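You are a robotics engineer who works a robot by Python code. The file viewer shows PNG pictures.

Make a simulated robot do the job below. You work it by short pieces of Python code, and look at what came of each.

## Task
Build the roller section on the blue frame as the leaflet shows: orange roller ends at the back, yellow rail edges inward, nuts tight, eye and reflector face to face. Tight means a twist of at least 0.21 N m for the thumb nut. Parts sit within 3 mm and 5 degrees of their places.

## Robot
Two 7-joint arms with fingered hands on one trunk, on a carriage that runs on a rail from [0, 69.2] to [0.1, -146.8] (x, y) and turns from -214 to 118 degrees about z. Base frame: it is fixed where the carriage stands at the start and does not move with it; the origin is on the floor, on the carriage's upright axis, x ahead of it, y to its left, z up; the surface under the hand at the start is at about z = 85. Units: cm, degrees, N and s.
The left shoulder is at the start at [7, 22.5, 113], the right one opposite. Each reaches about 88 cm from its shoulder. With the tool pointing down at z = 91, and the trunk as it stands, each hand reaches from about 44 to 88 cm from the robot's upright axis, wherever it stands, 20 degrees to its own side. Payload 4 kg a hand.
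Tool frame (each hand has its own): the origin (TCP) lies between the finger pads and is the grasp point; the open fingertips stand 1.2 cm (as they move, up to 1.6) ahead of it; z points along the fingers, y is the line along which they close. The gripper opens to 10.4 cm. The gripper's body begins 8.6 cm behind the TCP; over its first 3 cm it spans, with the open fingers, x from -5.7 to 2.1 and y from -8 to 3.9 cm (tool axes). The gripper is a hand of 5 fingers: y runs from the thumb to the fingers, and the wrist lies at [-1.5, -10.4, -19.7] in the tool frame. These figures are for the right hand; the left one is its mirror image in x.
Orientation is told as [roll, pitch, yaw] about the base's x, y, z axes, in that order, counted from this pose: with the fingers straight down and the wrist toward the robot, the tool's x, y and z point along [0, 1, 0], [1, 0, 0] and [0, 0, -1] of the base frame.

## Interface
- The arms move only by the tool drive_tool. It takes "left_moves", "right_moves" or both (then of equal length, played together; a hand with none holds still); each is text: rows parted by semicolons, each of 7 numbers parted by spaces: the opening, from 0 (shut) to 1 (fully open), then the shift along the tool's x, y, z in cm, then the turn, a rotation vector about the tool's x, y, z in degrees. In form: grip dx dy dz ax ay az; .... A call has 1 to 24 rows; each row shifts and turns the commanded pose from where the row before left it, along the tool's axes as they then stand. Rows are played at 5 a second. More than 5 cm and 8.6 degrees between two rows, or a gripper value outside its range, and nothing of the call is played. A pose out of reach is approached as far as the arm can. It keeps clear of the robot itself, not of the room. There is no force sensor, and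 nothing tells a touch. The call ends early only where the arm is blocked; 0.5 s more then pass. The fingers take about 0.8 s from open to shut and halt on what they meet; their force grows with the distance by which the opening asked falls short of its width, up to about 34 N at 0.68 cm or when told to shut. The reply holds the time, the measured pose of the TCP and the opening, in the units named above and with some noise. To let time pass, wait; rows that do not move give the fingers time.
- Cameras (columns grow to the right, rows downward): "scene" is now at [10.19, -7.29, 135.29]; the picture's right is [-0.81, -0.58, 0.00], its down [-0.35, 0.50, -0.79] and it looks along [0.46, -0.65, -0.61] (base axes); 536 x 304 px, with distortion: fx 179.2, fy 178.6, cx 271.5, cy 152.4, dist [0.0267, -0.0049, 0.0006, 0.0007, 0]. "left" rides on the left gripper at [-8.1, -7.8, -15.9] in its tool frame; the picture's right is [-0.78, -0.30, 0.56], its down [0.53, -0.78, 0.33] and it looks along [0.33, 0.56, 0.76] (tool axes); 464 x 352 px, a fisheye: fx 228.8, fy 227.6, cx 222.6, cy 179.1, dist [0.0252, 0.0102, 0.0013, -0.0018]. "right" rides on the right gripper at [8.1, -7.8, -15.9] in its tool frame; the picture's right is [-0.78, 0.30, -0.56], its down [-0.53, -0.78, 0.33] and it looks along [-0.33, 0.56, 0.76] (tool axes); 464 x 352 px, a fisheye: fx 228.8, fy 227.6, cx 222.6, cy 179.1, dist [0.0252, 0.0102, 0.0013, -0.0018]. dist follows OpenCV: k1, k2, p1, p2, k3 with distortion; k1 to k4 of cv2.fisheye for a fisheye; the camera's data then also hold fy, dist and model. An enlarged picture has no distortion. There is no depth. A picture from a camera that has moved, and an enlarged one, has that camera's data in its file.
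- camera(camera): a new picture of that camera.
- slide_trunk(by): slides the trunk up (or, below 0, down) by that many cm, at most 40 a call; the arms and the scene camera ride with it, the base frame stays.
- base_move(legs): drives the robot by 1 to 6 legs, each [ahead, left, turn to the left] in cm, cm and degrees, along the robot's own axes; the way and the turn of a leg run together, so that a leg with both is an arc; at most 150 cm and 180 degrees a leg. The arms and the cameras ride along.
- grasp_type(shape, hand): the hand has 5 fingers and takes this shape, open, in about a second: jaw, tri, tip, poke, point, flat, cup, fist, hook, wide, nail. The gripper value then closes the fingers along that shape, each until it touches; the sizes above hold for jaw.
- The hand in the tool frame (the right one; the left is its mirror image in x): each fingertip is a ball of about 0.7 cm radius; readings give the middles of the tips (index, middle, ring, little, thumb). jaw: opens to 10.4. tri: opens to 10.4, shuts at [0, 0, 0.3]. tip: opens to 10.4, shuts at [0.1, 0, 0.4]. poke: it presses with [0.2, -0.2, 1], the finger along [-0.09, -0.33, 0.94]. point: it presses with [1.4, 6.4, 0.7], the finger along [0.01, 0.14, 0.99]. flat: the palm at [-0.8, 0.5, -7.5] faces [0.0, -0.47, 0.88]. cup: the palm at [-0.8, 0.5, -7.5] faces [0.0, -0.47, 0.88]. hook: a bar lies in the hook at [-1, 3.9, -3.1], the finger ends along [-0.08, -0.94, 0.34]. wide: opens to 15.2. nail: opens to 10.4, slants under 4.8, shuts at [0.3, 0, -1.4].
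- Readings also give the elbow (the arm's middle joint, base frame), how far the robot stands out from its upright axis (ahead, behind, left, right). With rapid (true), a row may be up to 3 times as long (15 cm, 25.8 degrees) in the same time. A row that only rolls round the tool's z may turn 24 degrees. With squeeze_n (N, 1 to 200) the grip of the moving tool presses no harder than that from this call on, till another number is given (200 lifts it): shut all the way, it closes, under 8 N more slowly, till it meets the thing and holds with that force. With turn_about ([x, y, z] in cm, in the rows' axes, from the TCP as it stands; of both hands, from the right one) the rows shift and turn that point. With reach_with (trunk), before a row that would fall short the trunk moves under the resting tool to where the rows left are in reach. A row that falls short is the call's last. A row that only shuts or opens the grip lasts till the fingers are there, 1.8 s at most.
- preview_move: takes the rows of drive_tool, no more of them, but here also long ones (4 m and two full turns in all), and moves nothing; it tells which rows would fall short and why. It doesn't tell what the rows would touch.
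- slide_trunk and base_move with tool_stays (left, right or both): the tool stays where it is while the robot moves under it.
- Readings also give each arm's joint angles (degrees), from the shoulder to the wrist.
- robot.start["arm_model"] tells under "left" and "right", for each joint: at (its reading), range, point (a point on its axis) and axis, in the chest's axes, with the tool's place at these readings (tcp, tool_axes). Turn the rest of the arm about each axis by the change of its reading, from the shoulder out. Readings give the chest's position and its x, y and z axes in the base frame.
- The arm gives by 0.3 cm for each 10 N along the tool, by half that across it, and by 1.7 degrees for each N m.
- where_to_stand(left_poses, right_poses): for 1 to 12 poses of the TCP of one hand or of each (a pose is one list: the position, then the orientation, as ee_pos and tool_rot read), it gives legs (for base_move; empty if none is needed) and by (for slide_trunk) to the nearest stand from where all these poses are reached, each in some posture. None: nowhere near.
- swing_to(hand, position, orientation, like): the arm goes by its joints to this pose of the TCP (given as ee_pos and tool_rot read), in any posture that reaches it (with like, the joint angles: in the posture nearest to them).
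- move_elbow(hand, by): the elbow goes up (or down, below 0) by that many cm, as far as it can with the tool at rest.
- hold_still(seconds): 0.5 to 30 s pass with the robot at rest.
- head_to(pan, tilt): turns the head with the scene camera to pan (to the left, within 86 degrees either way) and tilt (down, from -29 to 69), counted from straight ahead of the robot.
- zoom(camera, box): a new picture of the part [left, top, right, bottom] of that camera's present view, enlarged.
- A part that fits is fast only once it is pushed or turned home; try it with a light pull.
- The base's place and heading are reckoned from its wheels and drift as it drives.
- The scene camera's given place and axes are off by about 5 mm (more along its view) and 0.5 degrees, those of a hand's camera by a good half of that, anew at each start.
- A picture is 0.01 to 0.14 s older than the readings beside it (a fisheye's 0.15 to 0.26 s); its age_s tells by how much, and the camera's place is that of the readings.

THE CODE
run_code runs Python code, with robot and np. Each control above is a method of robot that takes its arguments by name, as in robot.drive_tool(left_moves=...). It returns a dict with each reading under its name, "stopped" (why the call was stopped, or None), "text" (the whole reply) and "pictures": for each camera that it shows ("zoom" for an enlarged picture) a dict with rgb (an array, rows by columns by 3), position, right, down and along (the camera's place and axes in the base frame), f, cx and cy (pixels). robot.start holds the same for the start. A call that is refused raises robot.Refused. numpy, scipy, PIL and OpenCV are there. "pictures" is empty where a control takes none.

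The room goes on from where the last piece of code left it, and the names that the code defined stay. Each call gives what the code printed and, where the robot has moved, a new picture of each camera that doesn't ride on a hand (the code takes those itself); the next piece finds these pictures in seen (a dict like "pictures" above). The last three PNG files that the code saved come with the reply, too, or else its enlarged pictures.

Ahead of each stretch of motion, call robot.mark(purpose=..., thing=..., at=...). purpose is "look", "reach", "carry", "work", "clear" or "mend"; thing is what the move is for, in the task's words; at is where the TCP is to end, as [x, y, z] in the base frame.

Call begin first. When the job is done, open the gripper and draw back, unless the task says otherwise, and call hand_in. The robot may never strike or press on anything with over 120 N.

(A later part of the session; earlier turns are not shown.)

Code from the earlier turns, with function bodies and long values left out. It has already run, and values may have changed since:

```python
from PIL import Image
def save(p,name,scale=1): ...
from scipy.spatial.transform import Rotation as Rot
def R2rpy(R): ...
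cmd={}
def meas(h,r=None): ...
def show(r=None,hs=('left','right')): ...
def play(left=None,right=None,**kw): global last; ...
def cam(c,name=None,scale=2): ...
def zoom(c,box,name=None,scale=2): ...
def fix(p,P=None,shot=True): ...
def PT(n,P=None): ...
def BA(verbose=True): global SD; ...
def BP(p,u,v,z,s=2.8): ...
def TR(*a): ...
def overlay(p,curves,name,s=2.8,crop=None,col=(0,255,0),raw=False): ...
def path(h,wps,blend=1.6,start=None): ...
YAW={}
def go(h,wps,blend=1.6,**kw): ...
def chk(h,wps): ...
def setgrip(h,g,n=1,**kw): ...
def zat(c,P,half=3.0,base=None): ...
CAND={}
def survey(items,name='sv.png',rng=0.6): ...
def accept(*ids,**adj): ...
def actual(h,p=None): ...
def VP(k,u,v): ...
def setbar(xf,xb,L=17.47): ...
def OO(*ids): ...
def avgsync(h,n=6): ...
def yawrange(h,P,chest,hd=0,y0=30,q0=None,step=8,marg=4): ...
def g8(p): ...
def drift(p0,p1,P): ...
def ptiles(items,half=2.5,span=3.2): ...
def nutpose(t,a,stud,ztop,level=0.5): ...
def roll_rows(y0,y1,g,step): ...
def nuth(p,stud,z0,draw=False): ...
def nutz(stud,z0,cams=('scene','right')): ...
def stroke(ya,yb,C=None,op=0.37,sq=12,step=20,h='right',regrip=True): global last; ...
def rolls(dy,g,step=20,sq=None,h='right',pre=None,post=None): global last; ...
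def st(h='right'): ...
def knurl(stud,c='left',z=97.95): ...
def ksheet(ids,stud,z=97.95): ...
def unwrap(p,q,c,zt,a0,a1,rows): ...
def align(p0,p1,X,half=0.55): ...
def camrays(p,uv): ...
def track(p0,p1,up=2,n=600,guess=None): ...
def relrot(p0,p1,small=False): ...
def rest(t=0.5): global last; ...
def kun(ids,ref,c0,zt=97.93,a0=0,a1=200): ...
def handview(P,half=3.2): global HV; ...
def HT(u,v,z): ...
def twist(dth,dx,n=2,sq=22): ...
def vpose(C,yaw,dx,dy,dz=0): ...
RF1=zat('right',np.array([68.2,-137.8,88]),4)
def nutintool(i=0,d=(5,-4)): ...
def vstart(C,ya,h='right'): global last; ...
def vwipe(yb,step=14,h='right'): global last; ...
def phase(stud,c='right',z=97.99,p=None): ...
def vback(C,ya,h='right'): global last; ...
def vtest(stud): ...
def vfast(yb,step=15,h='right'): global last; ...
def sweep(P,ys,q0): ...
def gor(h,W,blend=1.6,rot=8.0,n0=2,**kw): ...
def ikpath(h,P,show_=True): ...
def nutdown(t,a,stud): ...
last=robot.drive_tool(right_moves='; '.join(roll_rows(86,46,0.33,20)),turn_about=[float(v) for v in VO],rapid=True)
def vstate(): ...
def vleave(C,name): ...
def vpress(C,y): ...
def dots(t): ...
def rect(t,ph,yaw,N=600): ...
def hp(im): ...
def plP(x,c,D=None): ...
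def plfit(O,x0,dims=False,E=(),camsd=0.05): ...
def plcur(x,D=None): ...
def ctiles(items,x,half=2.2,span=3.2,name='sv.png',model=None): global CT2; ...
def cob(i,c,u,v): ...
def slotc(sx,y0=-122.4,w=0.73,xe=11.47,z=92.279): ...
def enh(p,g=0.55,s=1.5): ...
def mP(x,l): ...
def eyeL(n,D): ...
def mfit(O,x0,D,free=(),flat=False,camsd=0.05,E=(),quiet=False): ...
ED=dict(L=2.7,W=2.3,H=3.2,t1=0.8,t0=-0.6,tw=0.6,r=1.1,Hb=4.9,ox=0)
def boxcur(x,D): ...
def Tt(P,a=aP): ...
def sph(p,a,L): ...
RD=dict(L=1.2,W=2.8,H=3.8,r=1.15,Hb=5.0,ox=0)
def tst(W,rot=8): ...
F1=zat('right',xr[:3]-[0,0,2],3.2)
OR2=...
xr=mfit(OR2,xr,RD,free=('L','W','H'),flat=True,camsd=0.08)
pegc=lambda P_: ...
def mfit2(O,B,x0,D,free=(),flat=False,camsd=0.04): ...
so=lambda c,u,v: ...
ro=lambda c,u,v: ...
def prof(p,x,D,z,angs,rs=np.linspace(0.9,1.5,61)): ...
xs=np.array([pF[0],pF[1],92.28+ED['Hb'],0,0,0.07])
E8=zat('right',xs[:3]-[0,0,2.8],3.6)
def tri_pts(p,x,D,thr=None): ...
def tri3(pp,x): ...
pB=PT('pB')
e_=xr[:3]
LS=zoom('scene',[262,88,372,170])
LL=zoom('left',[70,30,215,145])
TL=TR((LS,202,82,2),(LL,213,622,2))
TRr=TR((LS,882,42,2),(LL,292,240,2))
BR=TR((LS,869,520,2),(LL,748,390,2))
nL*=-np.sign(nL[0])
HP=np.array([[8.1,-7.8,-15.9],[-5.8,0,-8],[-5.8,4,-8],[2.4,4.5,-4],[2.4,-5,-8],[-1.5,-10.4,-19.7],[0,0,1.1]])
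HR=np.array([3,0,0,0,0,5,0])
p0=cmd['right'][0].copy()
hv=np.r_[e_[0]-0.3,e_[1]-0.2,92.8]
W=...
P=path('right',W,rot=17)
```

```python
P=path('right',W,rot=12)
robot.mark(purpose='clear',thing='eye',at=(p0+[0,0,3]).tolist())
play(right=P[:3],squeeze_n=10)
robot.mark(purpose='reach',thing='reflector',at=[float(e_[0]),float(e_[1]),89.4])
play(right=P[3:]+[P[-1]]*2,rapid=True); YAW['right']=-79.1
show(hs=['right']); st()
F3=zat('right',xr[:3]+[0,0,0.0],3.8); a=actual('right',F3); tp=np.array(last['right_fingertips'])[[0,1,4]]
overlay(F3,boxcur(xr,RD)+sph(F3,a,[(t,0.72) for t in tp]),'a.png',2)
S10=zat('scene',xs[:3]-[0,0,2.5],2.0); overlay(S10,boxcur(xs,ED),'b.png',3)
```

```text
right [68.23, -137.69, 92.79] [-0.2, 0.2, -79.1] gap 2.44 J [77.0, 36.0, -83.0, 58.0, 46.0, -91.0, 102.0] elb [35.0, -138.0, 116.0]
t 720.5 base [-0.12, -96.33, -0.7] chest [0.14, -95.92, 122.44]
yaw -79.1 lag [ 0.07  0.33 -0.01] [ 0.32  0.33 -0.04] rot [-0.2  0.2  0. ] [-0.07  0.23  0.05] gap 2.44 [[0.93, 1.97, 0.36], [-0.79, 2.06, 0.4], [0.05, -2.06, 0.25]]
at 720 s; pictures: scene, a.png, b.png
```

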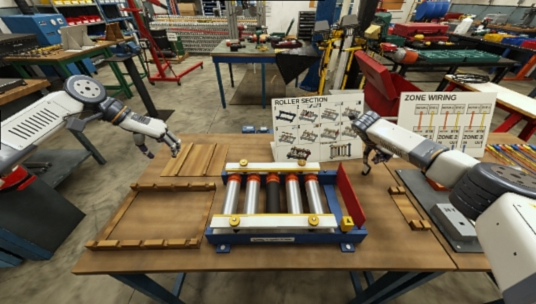

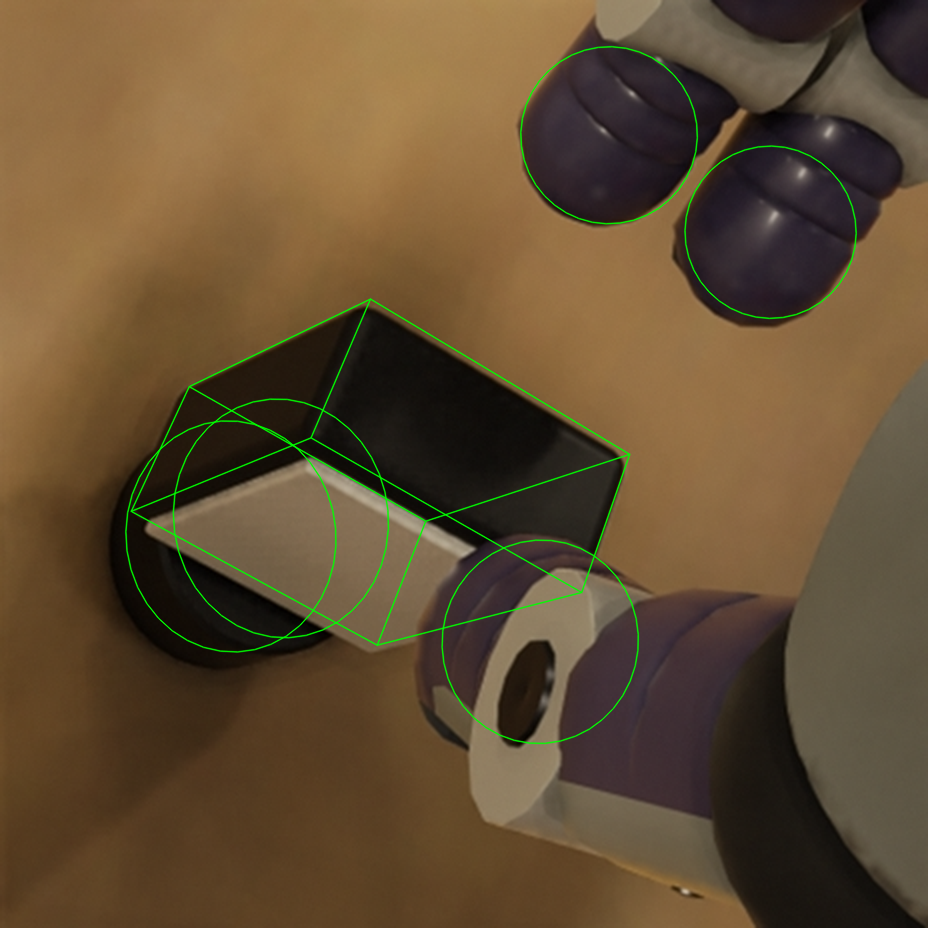

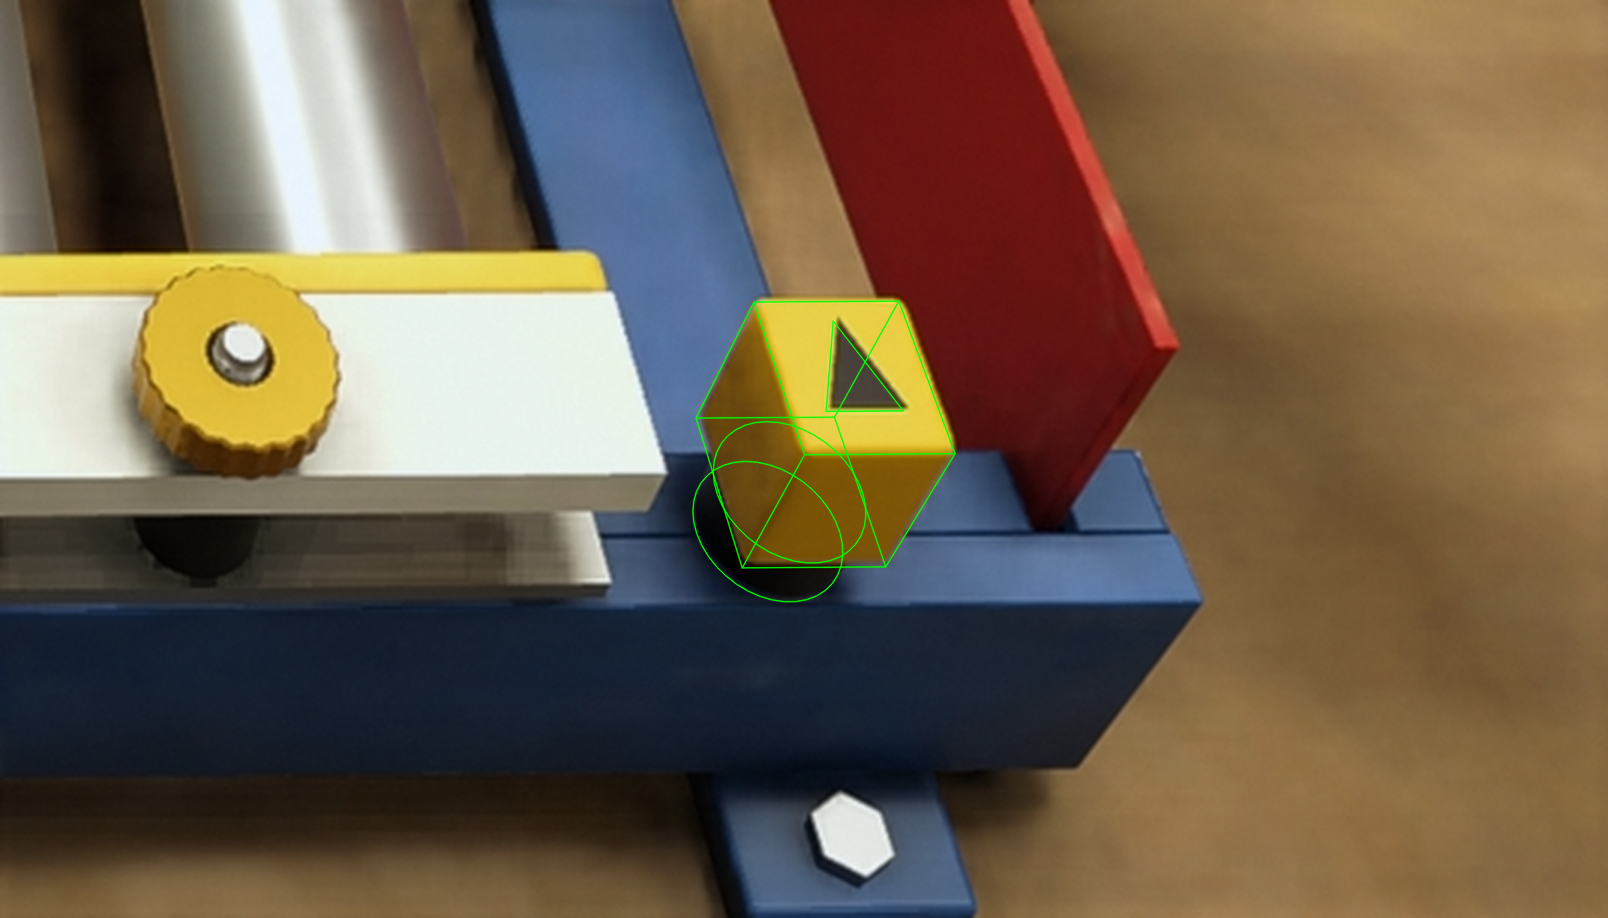

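```python
Of=[((-1,-1,0),F3,369,301,2),((-1,1,0),F3,628,457,2),((1,-1,0),F3,311,440,2)]
ce=np.mean([BP(p_,u,v,xr[2],s_)-Rot.from_euler('z',xr[5],degrees=True).apply(eyeL(n,RD)) for n,p_,u,v,s_ in Of],0)+Rot.from_euler('z',xr[5],degrees=True).apply([0.07,0,0]); rel=(ce-a[0])@a[1]; print(ce,rel)
pc,Rc=cmd['right']; T=pc+Rc@np.array([rel[0]-0.04,rel[1]+0.05,0])-[0,0,rel[2]+0.7]; print(T)
robot.mark(purpose='reach',thing='reflector',at=T.tolist())
go('right',[(T+[0,0,2.0],None,0.24,1.2),(T,None,0.23,0.9)],blend=0.3)
print(meas('right')[0]-T)
if np.linalg.norm(meas('right')[0]-T)<0.7:
    setgrip('right',0.03,squeeze_n=10); rest(0.5)
st()
F4=zat('right',xr[:3]-[0,0,1.8],3.6); overlay(F4,boxcur(xr,RD),'a.png',2)
```

```text
[  68.438 -137.726   89.91 ] [-0.044  0.041  2.85 ]
[  68.094 -138.123   89.25 ]
[ 0.266  0.333 -0.11 ]
yaw -79.09999999999995 lag [ 0.24  0.29 -0.13] [ 0.34  0.34 -0.11] rot [-0.2  0.2 -0. ] [-0.19  0.23 -0.01] gap 0.84 [[0.98, 1.16, 0.38], [-0.82, 1.12, 0.43], [0.04, -1.38, 0.34]]
at 724 s; pictures: scene, a.png
```

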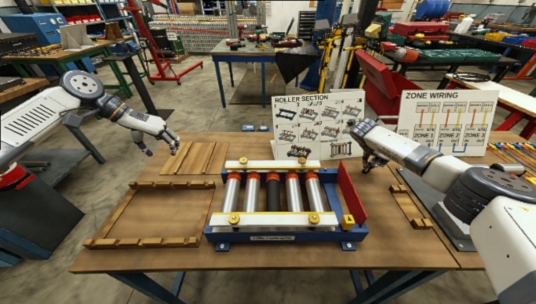

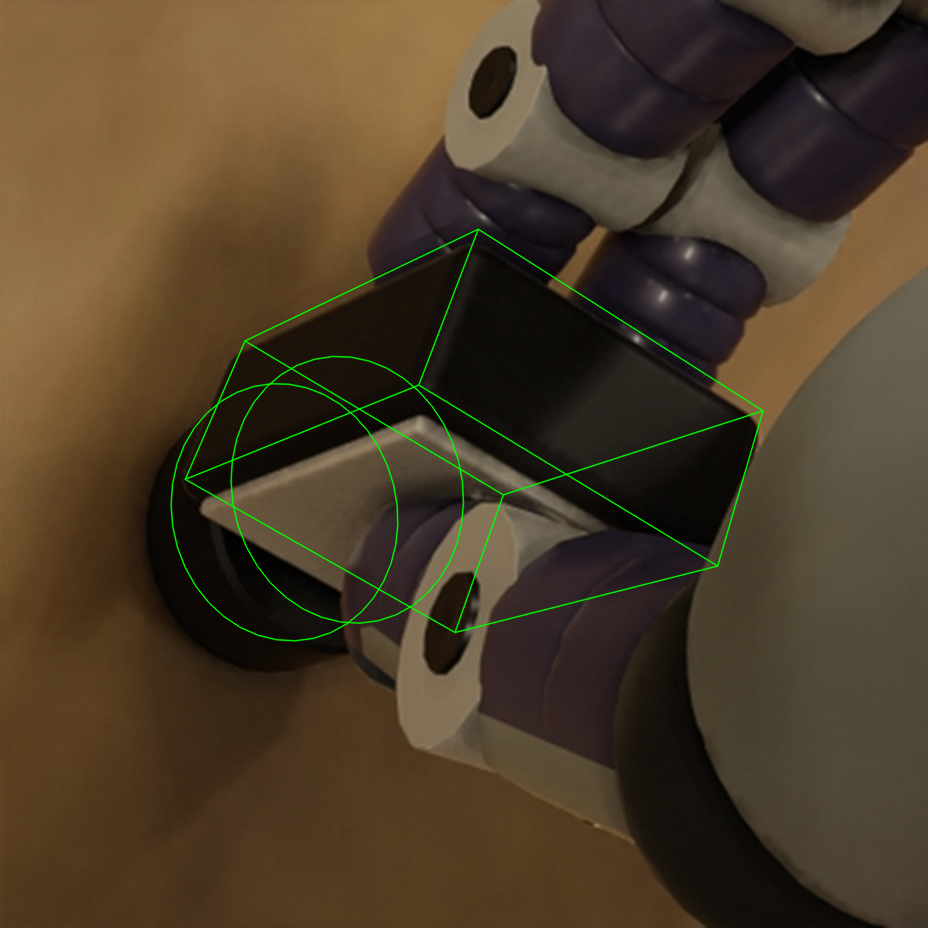

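```python
OR3=OR2+Of+[((-1,-1,1),F3,186,390,2),((1,-1,1),F3,131,512,2)]
BR3=[('b',RF1,198,400,2),('b',RF1,215,335,2),('b',RF1,262,296,2),('b',RF1,212,478,2),('b',RF1,255,522,2),('t',RF1,345,538,2),('t',RF1,385,526,2),('t',RF1,345,292,2),
     ('b',F1,940-742,192,1.6),('b',F1,860-742,240,1.6),('b',F1,823-742,345,1.6),('b',F1,840-742,455,1.6),('b',F3,108,540,2),('b',F3,140,630,2),('b',F3,215,668,2),('b',F3,128,475,2)]
RD.update(r=1.18,Hb=5.02)
xr=mfit2(OR3,BR3,xr,RD,free=('L','W','H','r','ox','Hb'),flat=True,camsd=0.07)
Image.fromarray(np.hstack([overlay(p_,boxcur(xr,RD),None,1.15) for p_ in (RF1,F1,F3)])).save('a.png')
p0=cmd['right'][0].copy(); pB=PT('pB')
Th=np.array([pB[0]-0.3+0.05,pB[1]-0.3,p0[2]+94.0-84.9])
W=[(p0+[0,0,1.0],None,0.03,0.8),(p0+[0,0,7],None,0.03,2.6),(np.r_[66.5,-131.0,104.2],[0,0,-45],0.03,3.2),(np.r_[Th[0]+0.3,Th[1]-1.2,104.2],[0,0,0],0.03,3.2),(Th+[0,0,2.4],None,0.03,2.0),(Th,None,0.03,1.0)]
print(chk('right',W)); P=path('right',W); ikpath('right',P)
print([(np.round(p_[0],1).tolist(),round(R2rpy(p_[1])[2])) for p_ in P])
```

```text
pose [  68.461 -137.806   89.912    0.       0.     100.978] +- [0.048 0.045 0.069 0.01  0.01  0.464] 
 {'L': (1.34, 0.02), 'W': (2.83, 0.03), 'H': (3.82, 0.04), 'r': (1.19, 0.02), 'ox': (0.1, 0.02), 'Hb': (5.13, 0.05)} cam [ 0.01  0.01  0.01  0.01  0.03 -0.01 -0.01 -0.02  0.   -0.01 -0.01 -0.  ] max res 2.8 
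 foot [  68.443 -137.712   84.784]
every row is in reach
right fingertips at the last pose, as now bent (base frame): [[63.5, -116.8, 97.8], [63.5, -118.5, 97.8], [61.8, -120.1, 104.6], [61.7, -121.3, 105.1], [61.0, -117.7, 97.9]]
min [  76.   37.  -94.   58.   46.  -92.   55.    0.   30. -144.  114.] 
max [  95.   51.  -85.  102.   61.  -68.  103.    0.   34. -138.  123.] 
end [  82.   50.  -85.  101.   54.  -68.   58.    0.   30. -143.  118.] step [3. 2. 2. 6. 2. 3. 6.]
[([68.1, -138.1, 89.5], -79), ([68.1, -138.1, 90.4], -79), ([68.1, -138.1, 92.4], -79), ([68.1, -138.1, 94.9], -79), ([67.9, -137.3, 97.1], -75), ([67.6, -135.7, 98.9], -68), ([67.2, -134.1, 100.7], -60), ([66.8, -132.5, 102.5], -52), ([66.4, -130.8, 103.9], -45), ([65.8, -128.8, 104.2], -37), ([65.1, -126.8, 104.2], -29), ([64.4, -124.8, 104.2], -21), ([63.7, -122.7, 104.2], -14), ([63.1, -120.7, 104.2], -6), ([62.6, -119.2, 103.6], -1), ([62.4, -118.4, 102.0], 0), ([62.3, -118.0, 100.5], 0), ([62.2, -117.9, 99.5], 0), ([62.2, -117.9, 98.6], 0), ([62.2, -117.9, 98.4], 0)]
at 724 s; pictures: scene, a.png
```

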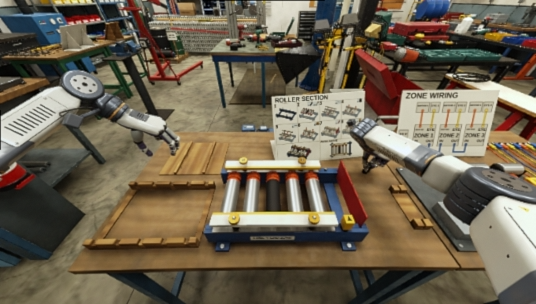

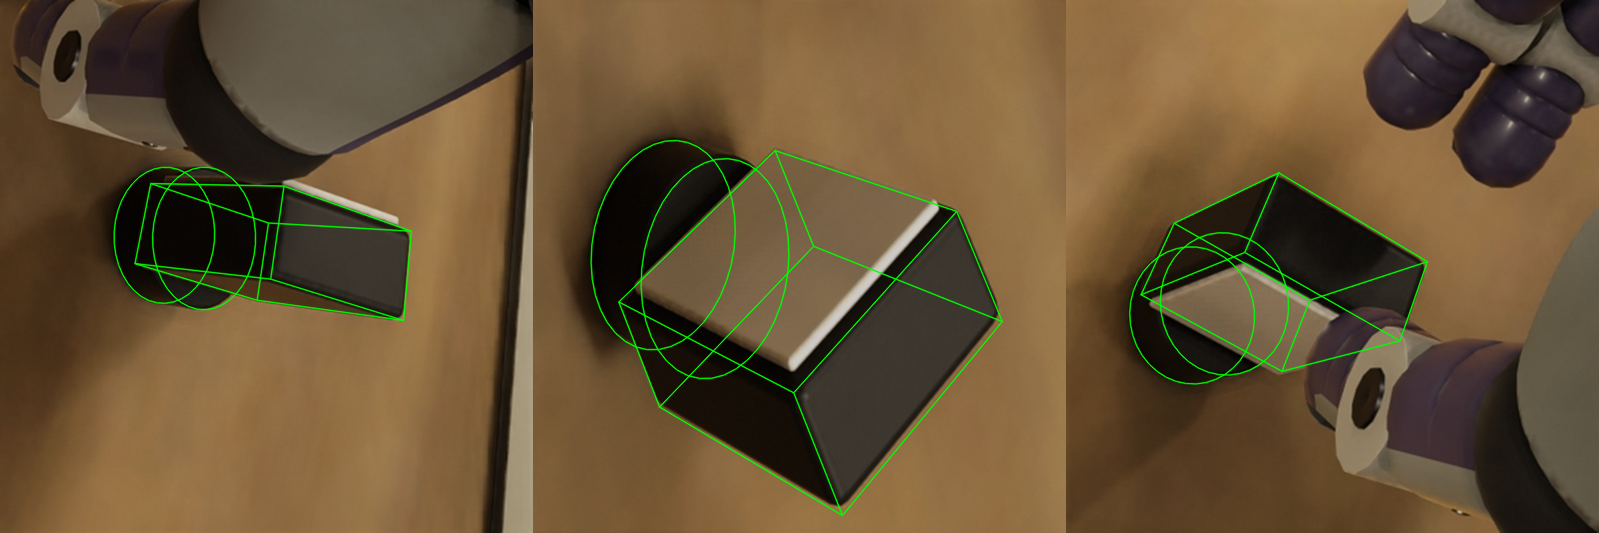

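```python
robot.mark(purpose='carry',thing='reflector',at=[float(Th[0]),float(Th[1]),96.8])
gor('right',W); show(hs=['right']); st()
xr1=np.array([pB[0]+0.1,pB[1],93.9+RD['Hb'],0,0,180.07])
survey({'scene':['sFL','sFR','sBR'],'right':['sBR']},name='b.png'); CAND0=dict(CAND)
ptiles({'right':['cBRo'],'scene':['cFRo']})
F5=zat('right',xr1[:3]-[0,0,2.8],3.8); G5=zat('scene',xr1[:3]-[0,0,2.8],2.0)
Image.fromarray(np.hstack([overlay(F5,boxcur(xr1,RD)+pegc(pB),None,1.7)[:788],overlay(G5,boxcur(xr1,RD)+pegc(pB),None,4,crop=(700,200,1500,988))])).save('a.png')
```

```text
right [62.35, -117.76, 98.32] [-0.1, -0.1, 0.1] gap 0.85 J [80.0, 48.0, -82.0, 101.0, 53.0, -69.0, 56.0] elb [30.0, -143.0, 117.0]
t 728.3 base [-0.12, -96.33, -0.7] chest [-0.03, -96.06, 121.27]
yaw 0.0 lag [ 0.11  0.16 -0.03] [ 0.17  0.17 -0.08] rot [-0.1 -0.1  0.1] [-0.02 -0.02  0.15] gap 0.85 [[0.98, 1.16, 0.38], [-0.82, 1.12, 0.43], [0.07, -1.33, 0.26]]
0 scene sFL off [0. 0.] score 10.4
1 scene sFR off [-0. -0.] score 9.9
2 scene sBR off [ 0.013 -0.011] score 8.7
3 right sBR off [-0.013 -0.023] score 10.0
at 728 s; pictures: scene, b.png, sv.png, a.png
```

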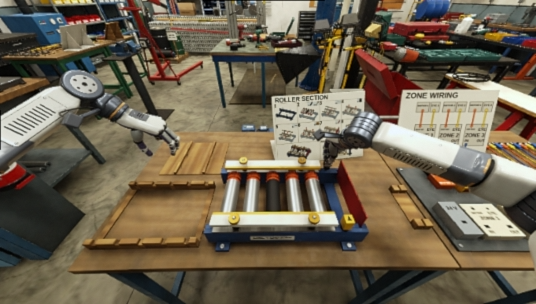

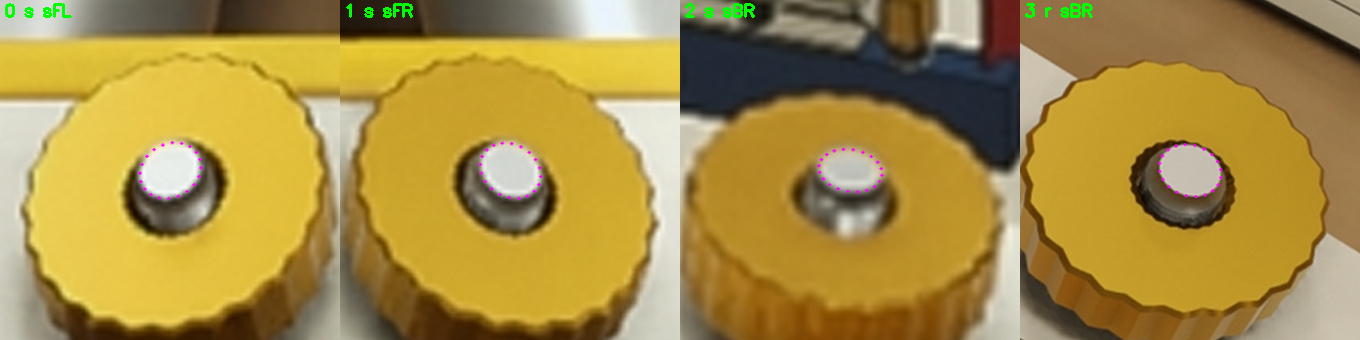

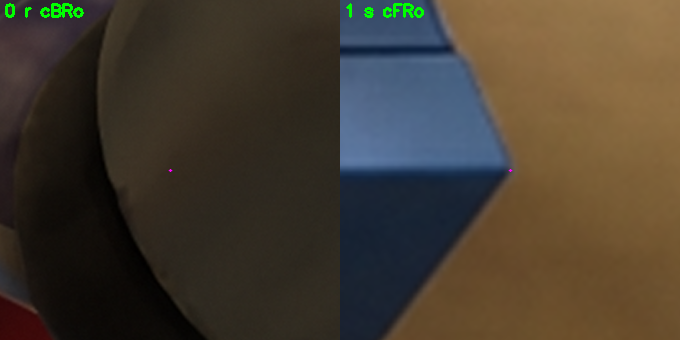

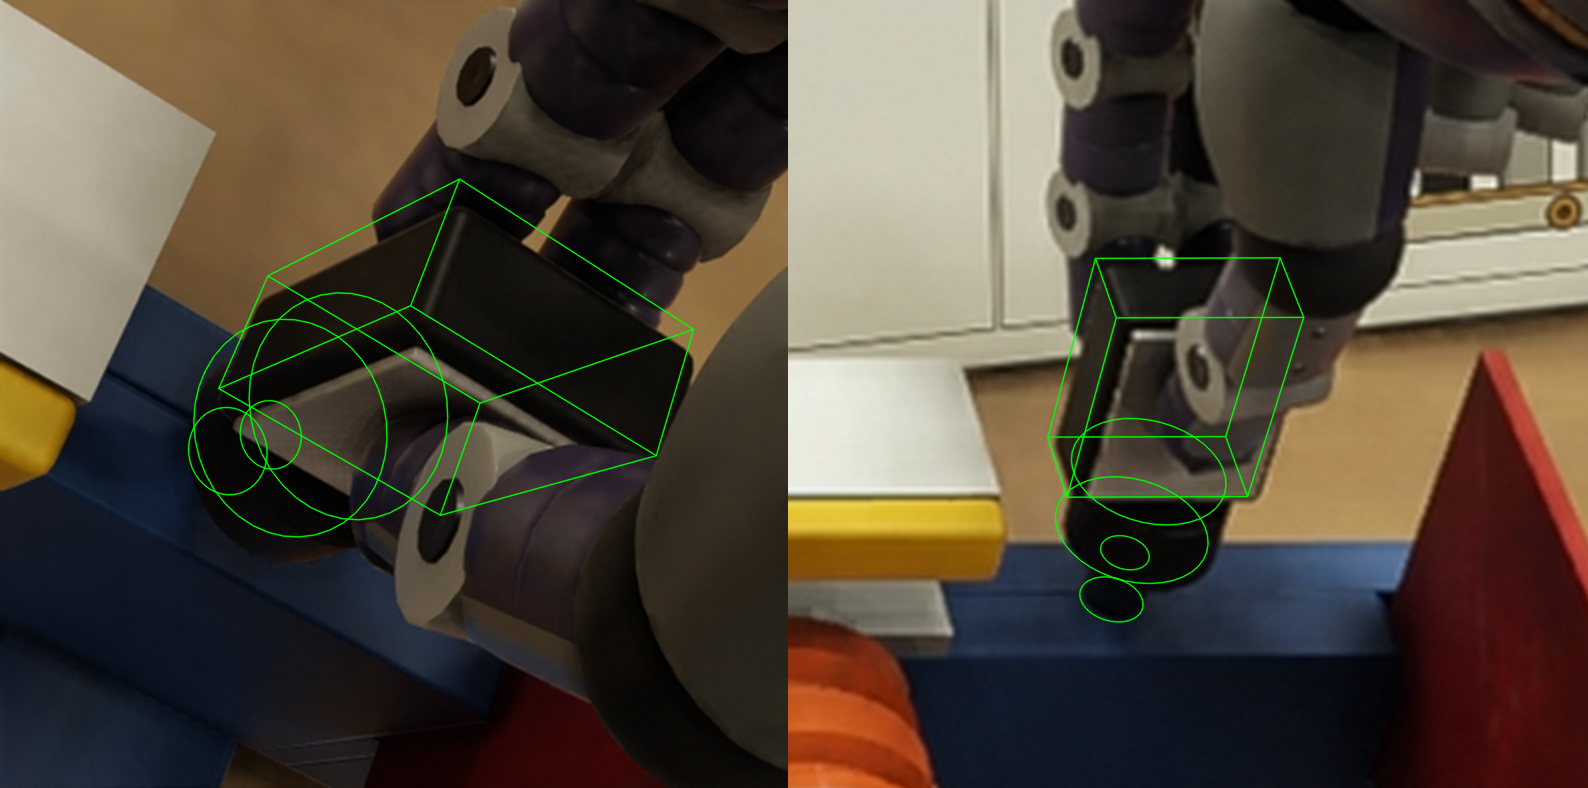

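```python
CAND.clear(); CAND.update(CAND0); accept(0,1,2,3); BA(False)
Image.fromarray(enh(G5,0.45,6)[350:1450,1000:2200]).save('b.png'); Image.fromarray(enh(F5,0.45,2.5)).save('a.png')
```

```text
at 728 s; pictures: b.png, a.png
```

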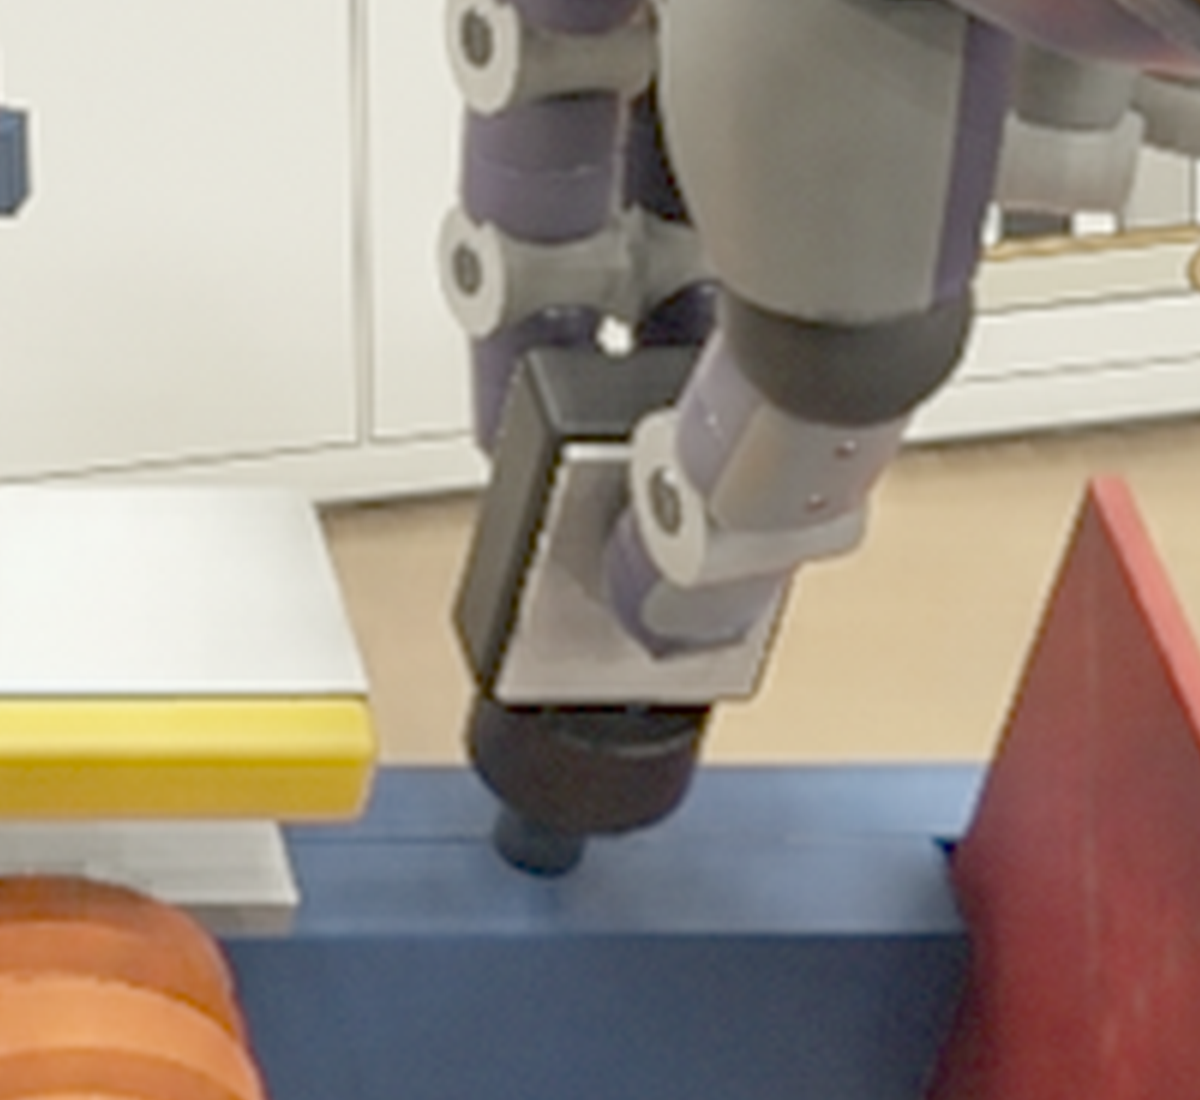

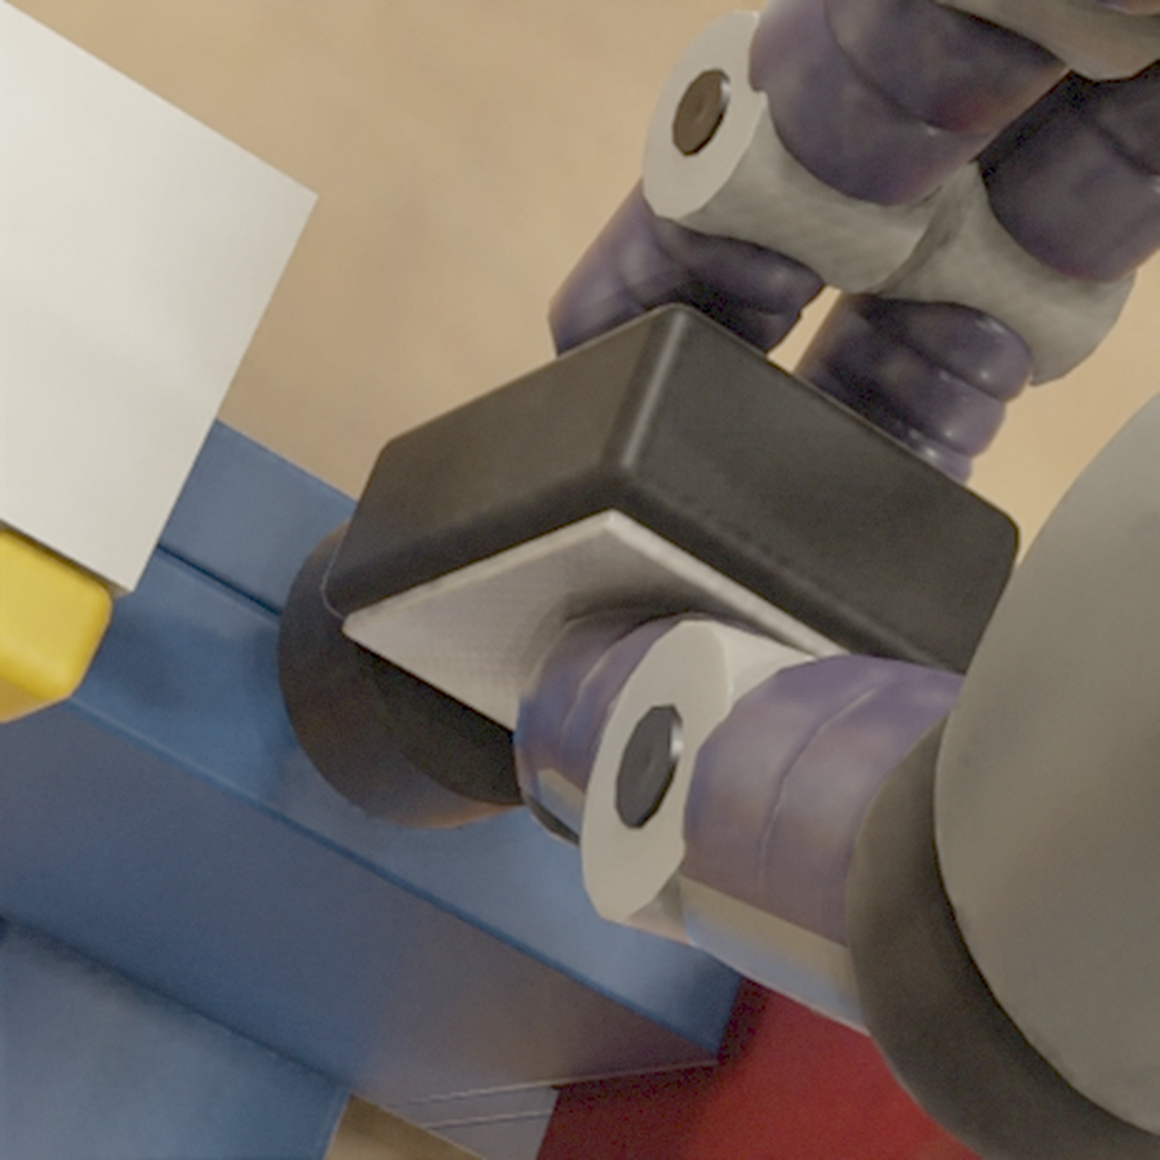

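```python
so=lambda c,u,v:(c,G5,u+1000,v+350,6); ro=lambda c,u,v:(c,F5,u,v,2.5)
O7=[so((-1,-1,0),527,347),so((1,-1,0),556,432),so((-1,-1,1),453,615),so((1,-1,1),481,703),ro((-1,-1,0),675,300),ro((-1,1,0),1022,518),ro((1,-1,0),612,472),ro((-1,-1,1),383,444),ro((1,-1,1),320,600)]
B7=[so('b',468,745),so('b',490,790),so('b',600,835),so('b',660,820),so('b',690,783),ro('b',278,645),ro('b',297,735),ro('b',355,803),ro('b',430,829),ro('b',300,572)]
x7=mfit2(O7,B7,xr1,RD)
print(pB,'peg base seen',BP(G5,1538,350+845,92.28,6))
Image.fromarray(np.hstack([overlay(F5,boxcur(x7,RD)+pegc(pB),None,1.7)[:788],overlay(G5,boxcur(x7,RD)+pegc(pB),None,6,crop=(1200,550,2000,1338))])).save('a.png')
for nm,p_ in (('F5',F5),('G5',G5)):
    d=fix(p_)['position']-x7[:3]; az=np.degrees(np.arctan2(d[1],d[0]))-x7[5]; xx=x7.copy(); xx[:3]=mP(x7,[RD['ox'],0,0])
    print(nm,[(round(t-az),float(r_)) for t,r_,s_ in prof(p_,xx,RD,-RD['Hb'],az+np.arange(-90,91,15))])
```

```text
pose [  62.378 -117.673   99.121   -0.223   -0.622  179.979] +- [0.095 0.063 0.112 0.347 0.517 0.844] 
 {} cam [-0.01  0.01 -0.01  0.01 -0.01  0.01] max res 1.6 
 foot [  62.225 -117.653   93.994]
[  62.492 -117.62    93.373] peg base seen [  62.553 -117.666   92.28 ]
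F5 [(-90, 1.4), (-75, 1.15), (-60, 1.2), (-45, 1.22), (-30, 1.22), (-15, 1.21), (0, 1.22), (15, 1.22), (30, 1.21), (45, 1.22), (60, 1.22), (75, 0.9), (90, 1.06)]
G5 [(-90, 1.11), (-75, 1.09), (-60, 1.08), (-45, 1.09), (-30, 1.18), (-15, 1.27), (0, 1.36), (15, 1.2), (30, 1.1), (45, 1.07), (60, 1.12), (75, 1.14), (90, 1.12)]
at 728 s; pictures: a.png
```

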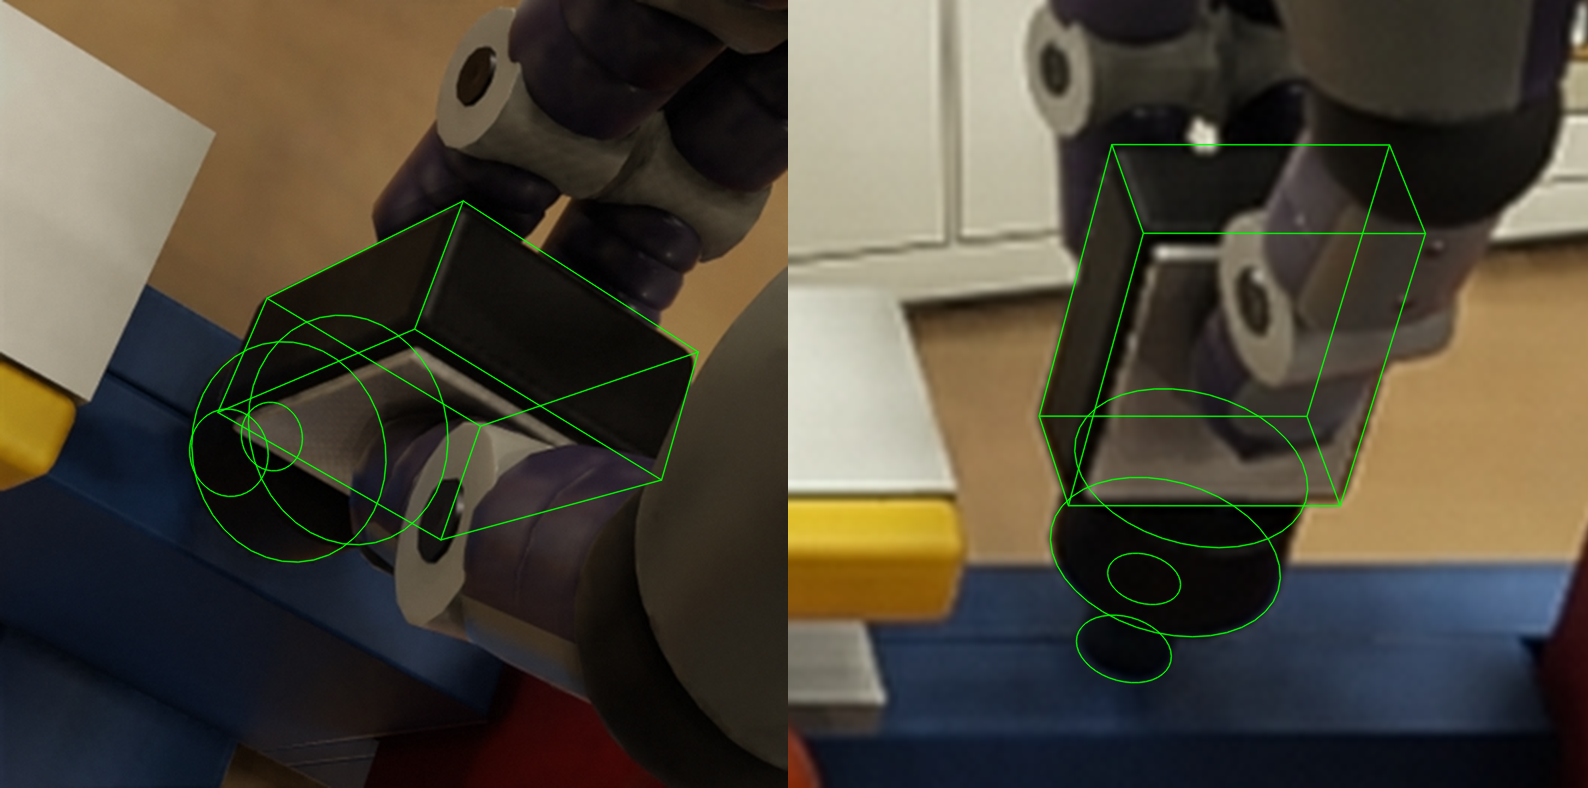

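```python
print('seam',BP(F5,160,545,92.25,2.5),BP(F5,278,612,92.25,2.5),'inner',BP(F5,72,701,92.28,2.5),BP(F5,712,1050,92.28,2.5),'outer',BP(F5,218,420,92.28,2.5))
print('ref F',BP(E8,250,540,92.25,1.7), 'model inner/outer',PT('cBRi'),PT('cBRo'))
```

```text
seam [  62.65  -115.915   92.25 ] [  62.648 -117.012   92.25 ] inner [  61.259 -115.808   92.28 ] [  61.23  -121.898   92.28 ] outer [  63.764 -115.898   92.28 ]
ref F [  39.614 -118.883   92.25 ] model inner/outer [  61.209 -124.281   92.293] [  63.754 -124.278   92.293]
at 728 s; pictures: none, as the robot has not moved
```

```python
p0=cmd['right'][0].copy(); T=p0+[0.26,0.025,-0.25]
robot.mark(purpose='carry',thing='reflector',at=(T-[0,0,1.4]).tolist())
gor('right',[(T,None,0.03,0.2),(T-[0,0,1.35],None,0.03,0.3)],blend=0.05); st()
xs2=np.array([pB[0]+0.1,pB[1],92.3+RD['Hb'],0,0,180.07])
survey({'scene':['sFL','sFR','sBR'],'right':['sBR']},name='b.png'); 
F6=zat('right',xs2[:3]-[0,0,2.8],3.8); G6=zat('scene',xs2[:3]-[0,0,2.8],2.0)
accept(0,1,2,3); BA(False)
Image.fromarray(np.hstack([overlay(F6,boxcur(xs2,RD),None,1.7)[:788],overlay(G6,boxcur(xs2,RD),None,6,crop=(1200,550,2000,1338))])).save('a.png')
```

```text
yaw 0.0 lag [ 0.08  0.37 -0.23] [ 0.34  0.33 -0.03] rot [-0.2 -0.1  0.1] [-0.08 -0.11  0.1 ] gap 0.85 [[0.98, 1.16, 0.38], [-0.82, 1.12, 0.43], [0.07, -1.33, 0.26]]
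0 scene sFL off [0.001 0.007] score 10.3
1 scene sFR off [-0. -0.] score 9.8
2 scene sBR off [ 0.013 -0.002] score 8.7
3 right sBR off [0.096 0.109] score 10.1
at 730 s; pictures: scene, b.png, a.png
```

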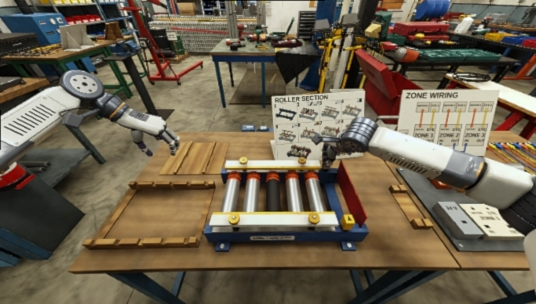

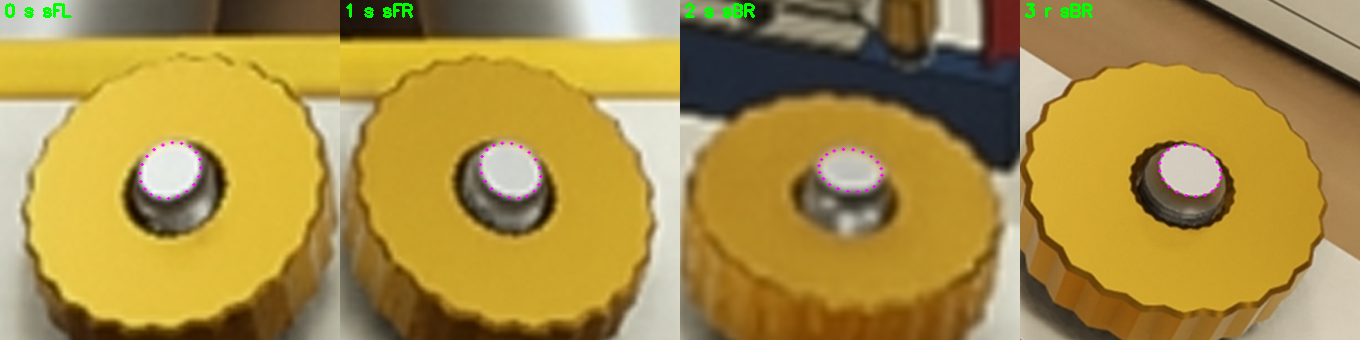

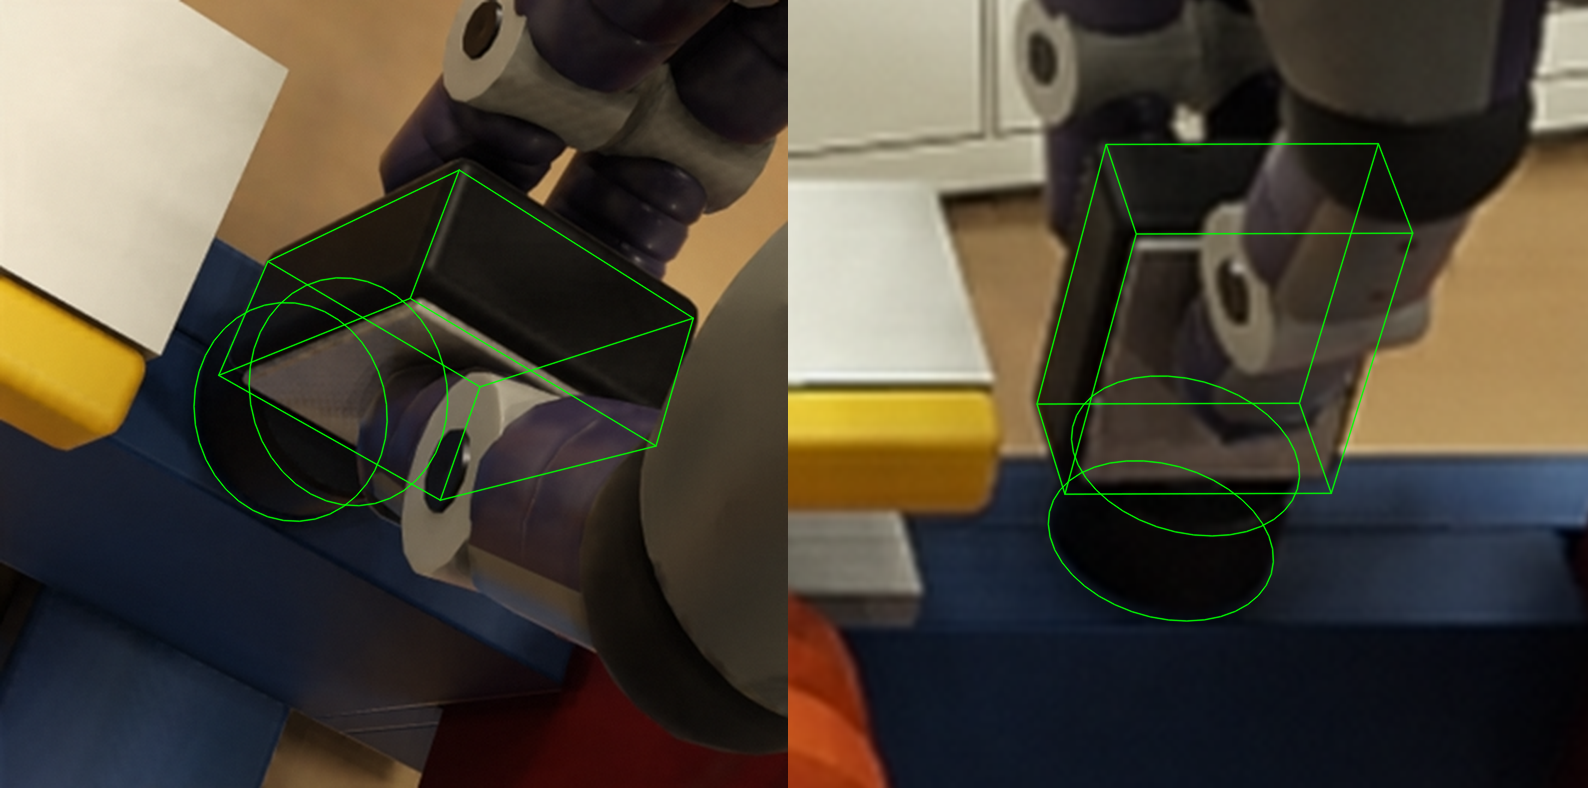

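```python
p0=cmd['right'][0].copy()
robot.mark(purpose='work',thing='reflector',at=(p0-[0,0,0.2]).tolist())
gor('right',[(p0-[0,0,0.9],None,0.03,0.22)],squeeze_n=20); st()
survey({'scene':['sFL','sFR','sBR'],'right':['sBR']},name='b.png'); 
F7=zat('right',xs2[:3]-[0,0,2.8],3.8); G7=zat('scene',xs2[:3]-[0,0,2.8],2.0)
accept(0,1,2,3); BA(False)
Image.fromarray(np.hstack([overlay(F7,boxcur(xs2,RD),None,1.7)[:788],overlay(G7,boxcur(xs2,RD),None,6,crop=(1200,550,2000,1338))])).save('a.png')
```

```text
yaw 0.0 lag [0.14 0.42 0.73] [0.2  0.16 0.67] rot [ 0.1 -0.5  0.1] [-0.06 -0.48  0.18] gap 0.7 [[0.73, 1.0, 0.41], [-0.73, 0.95, 0.31], [0.07, -1.33, 0.26]]
0 scene sFL off [-0.011  0.008] score 10.3
1 scene sFR off [0.001 0.001] score 9.9
2 scene sBR off [0.004 0.002] score 8.5
3 right sBR off [-0.034 -0.098] score 9.8
at 732 s; pictures: scene, b.png, a.png
```

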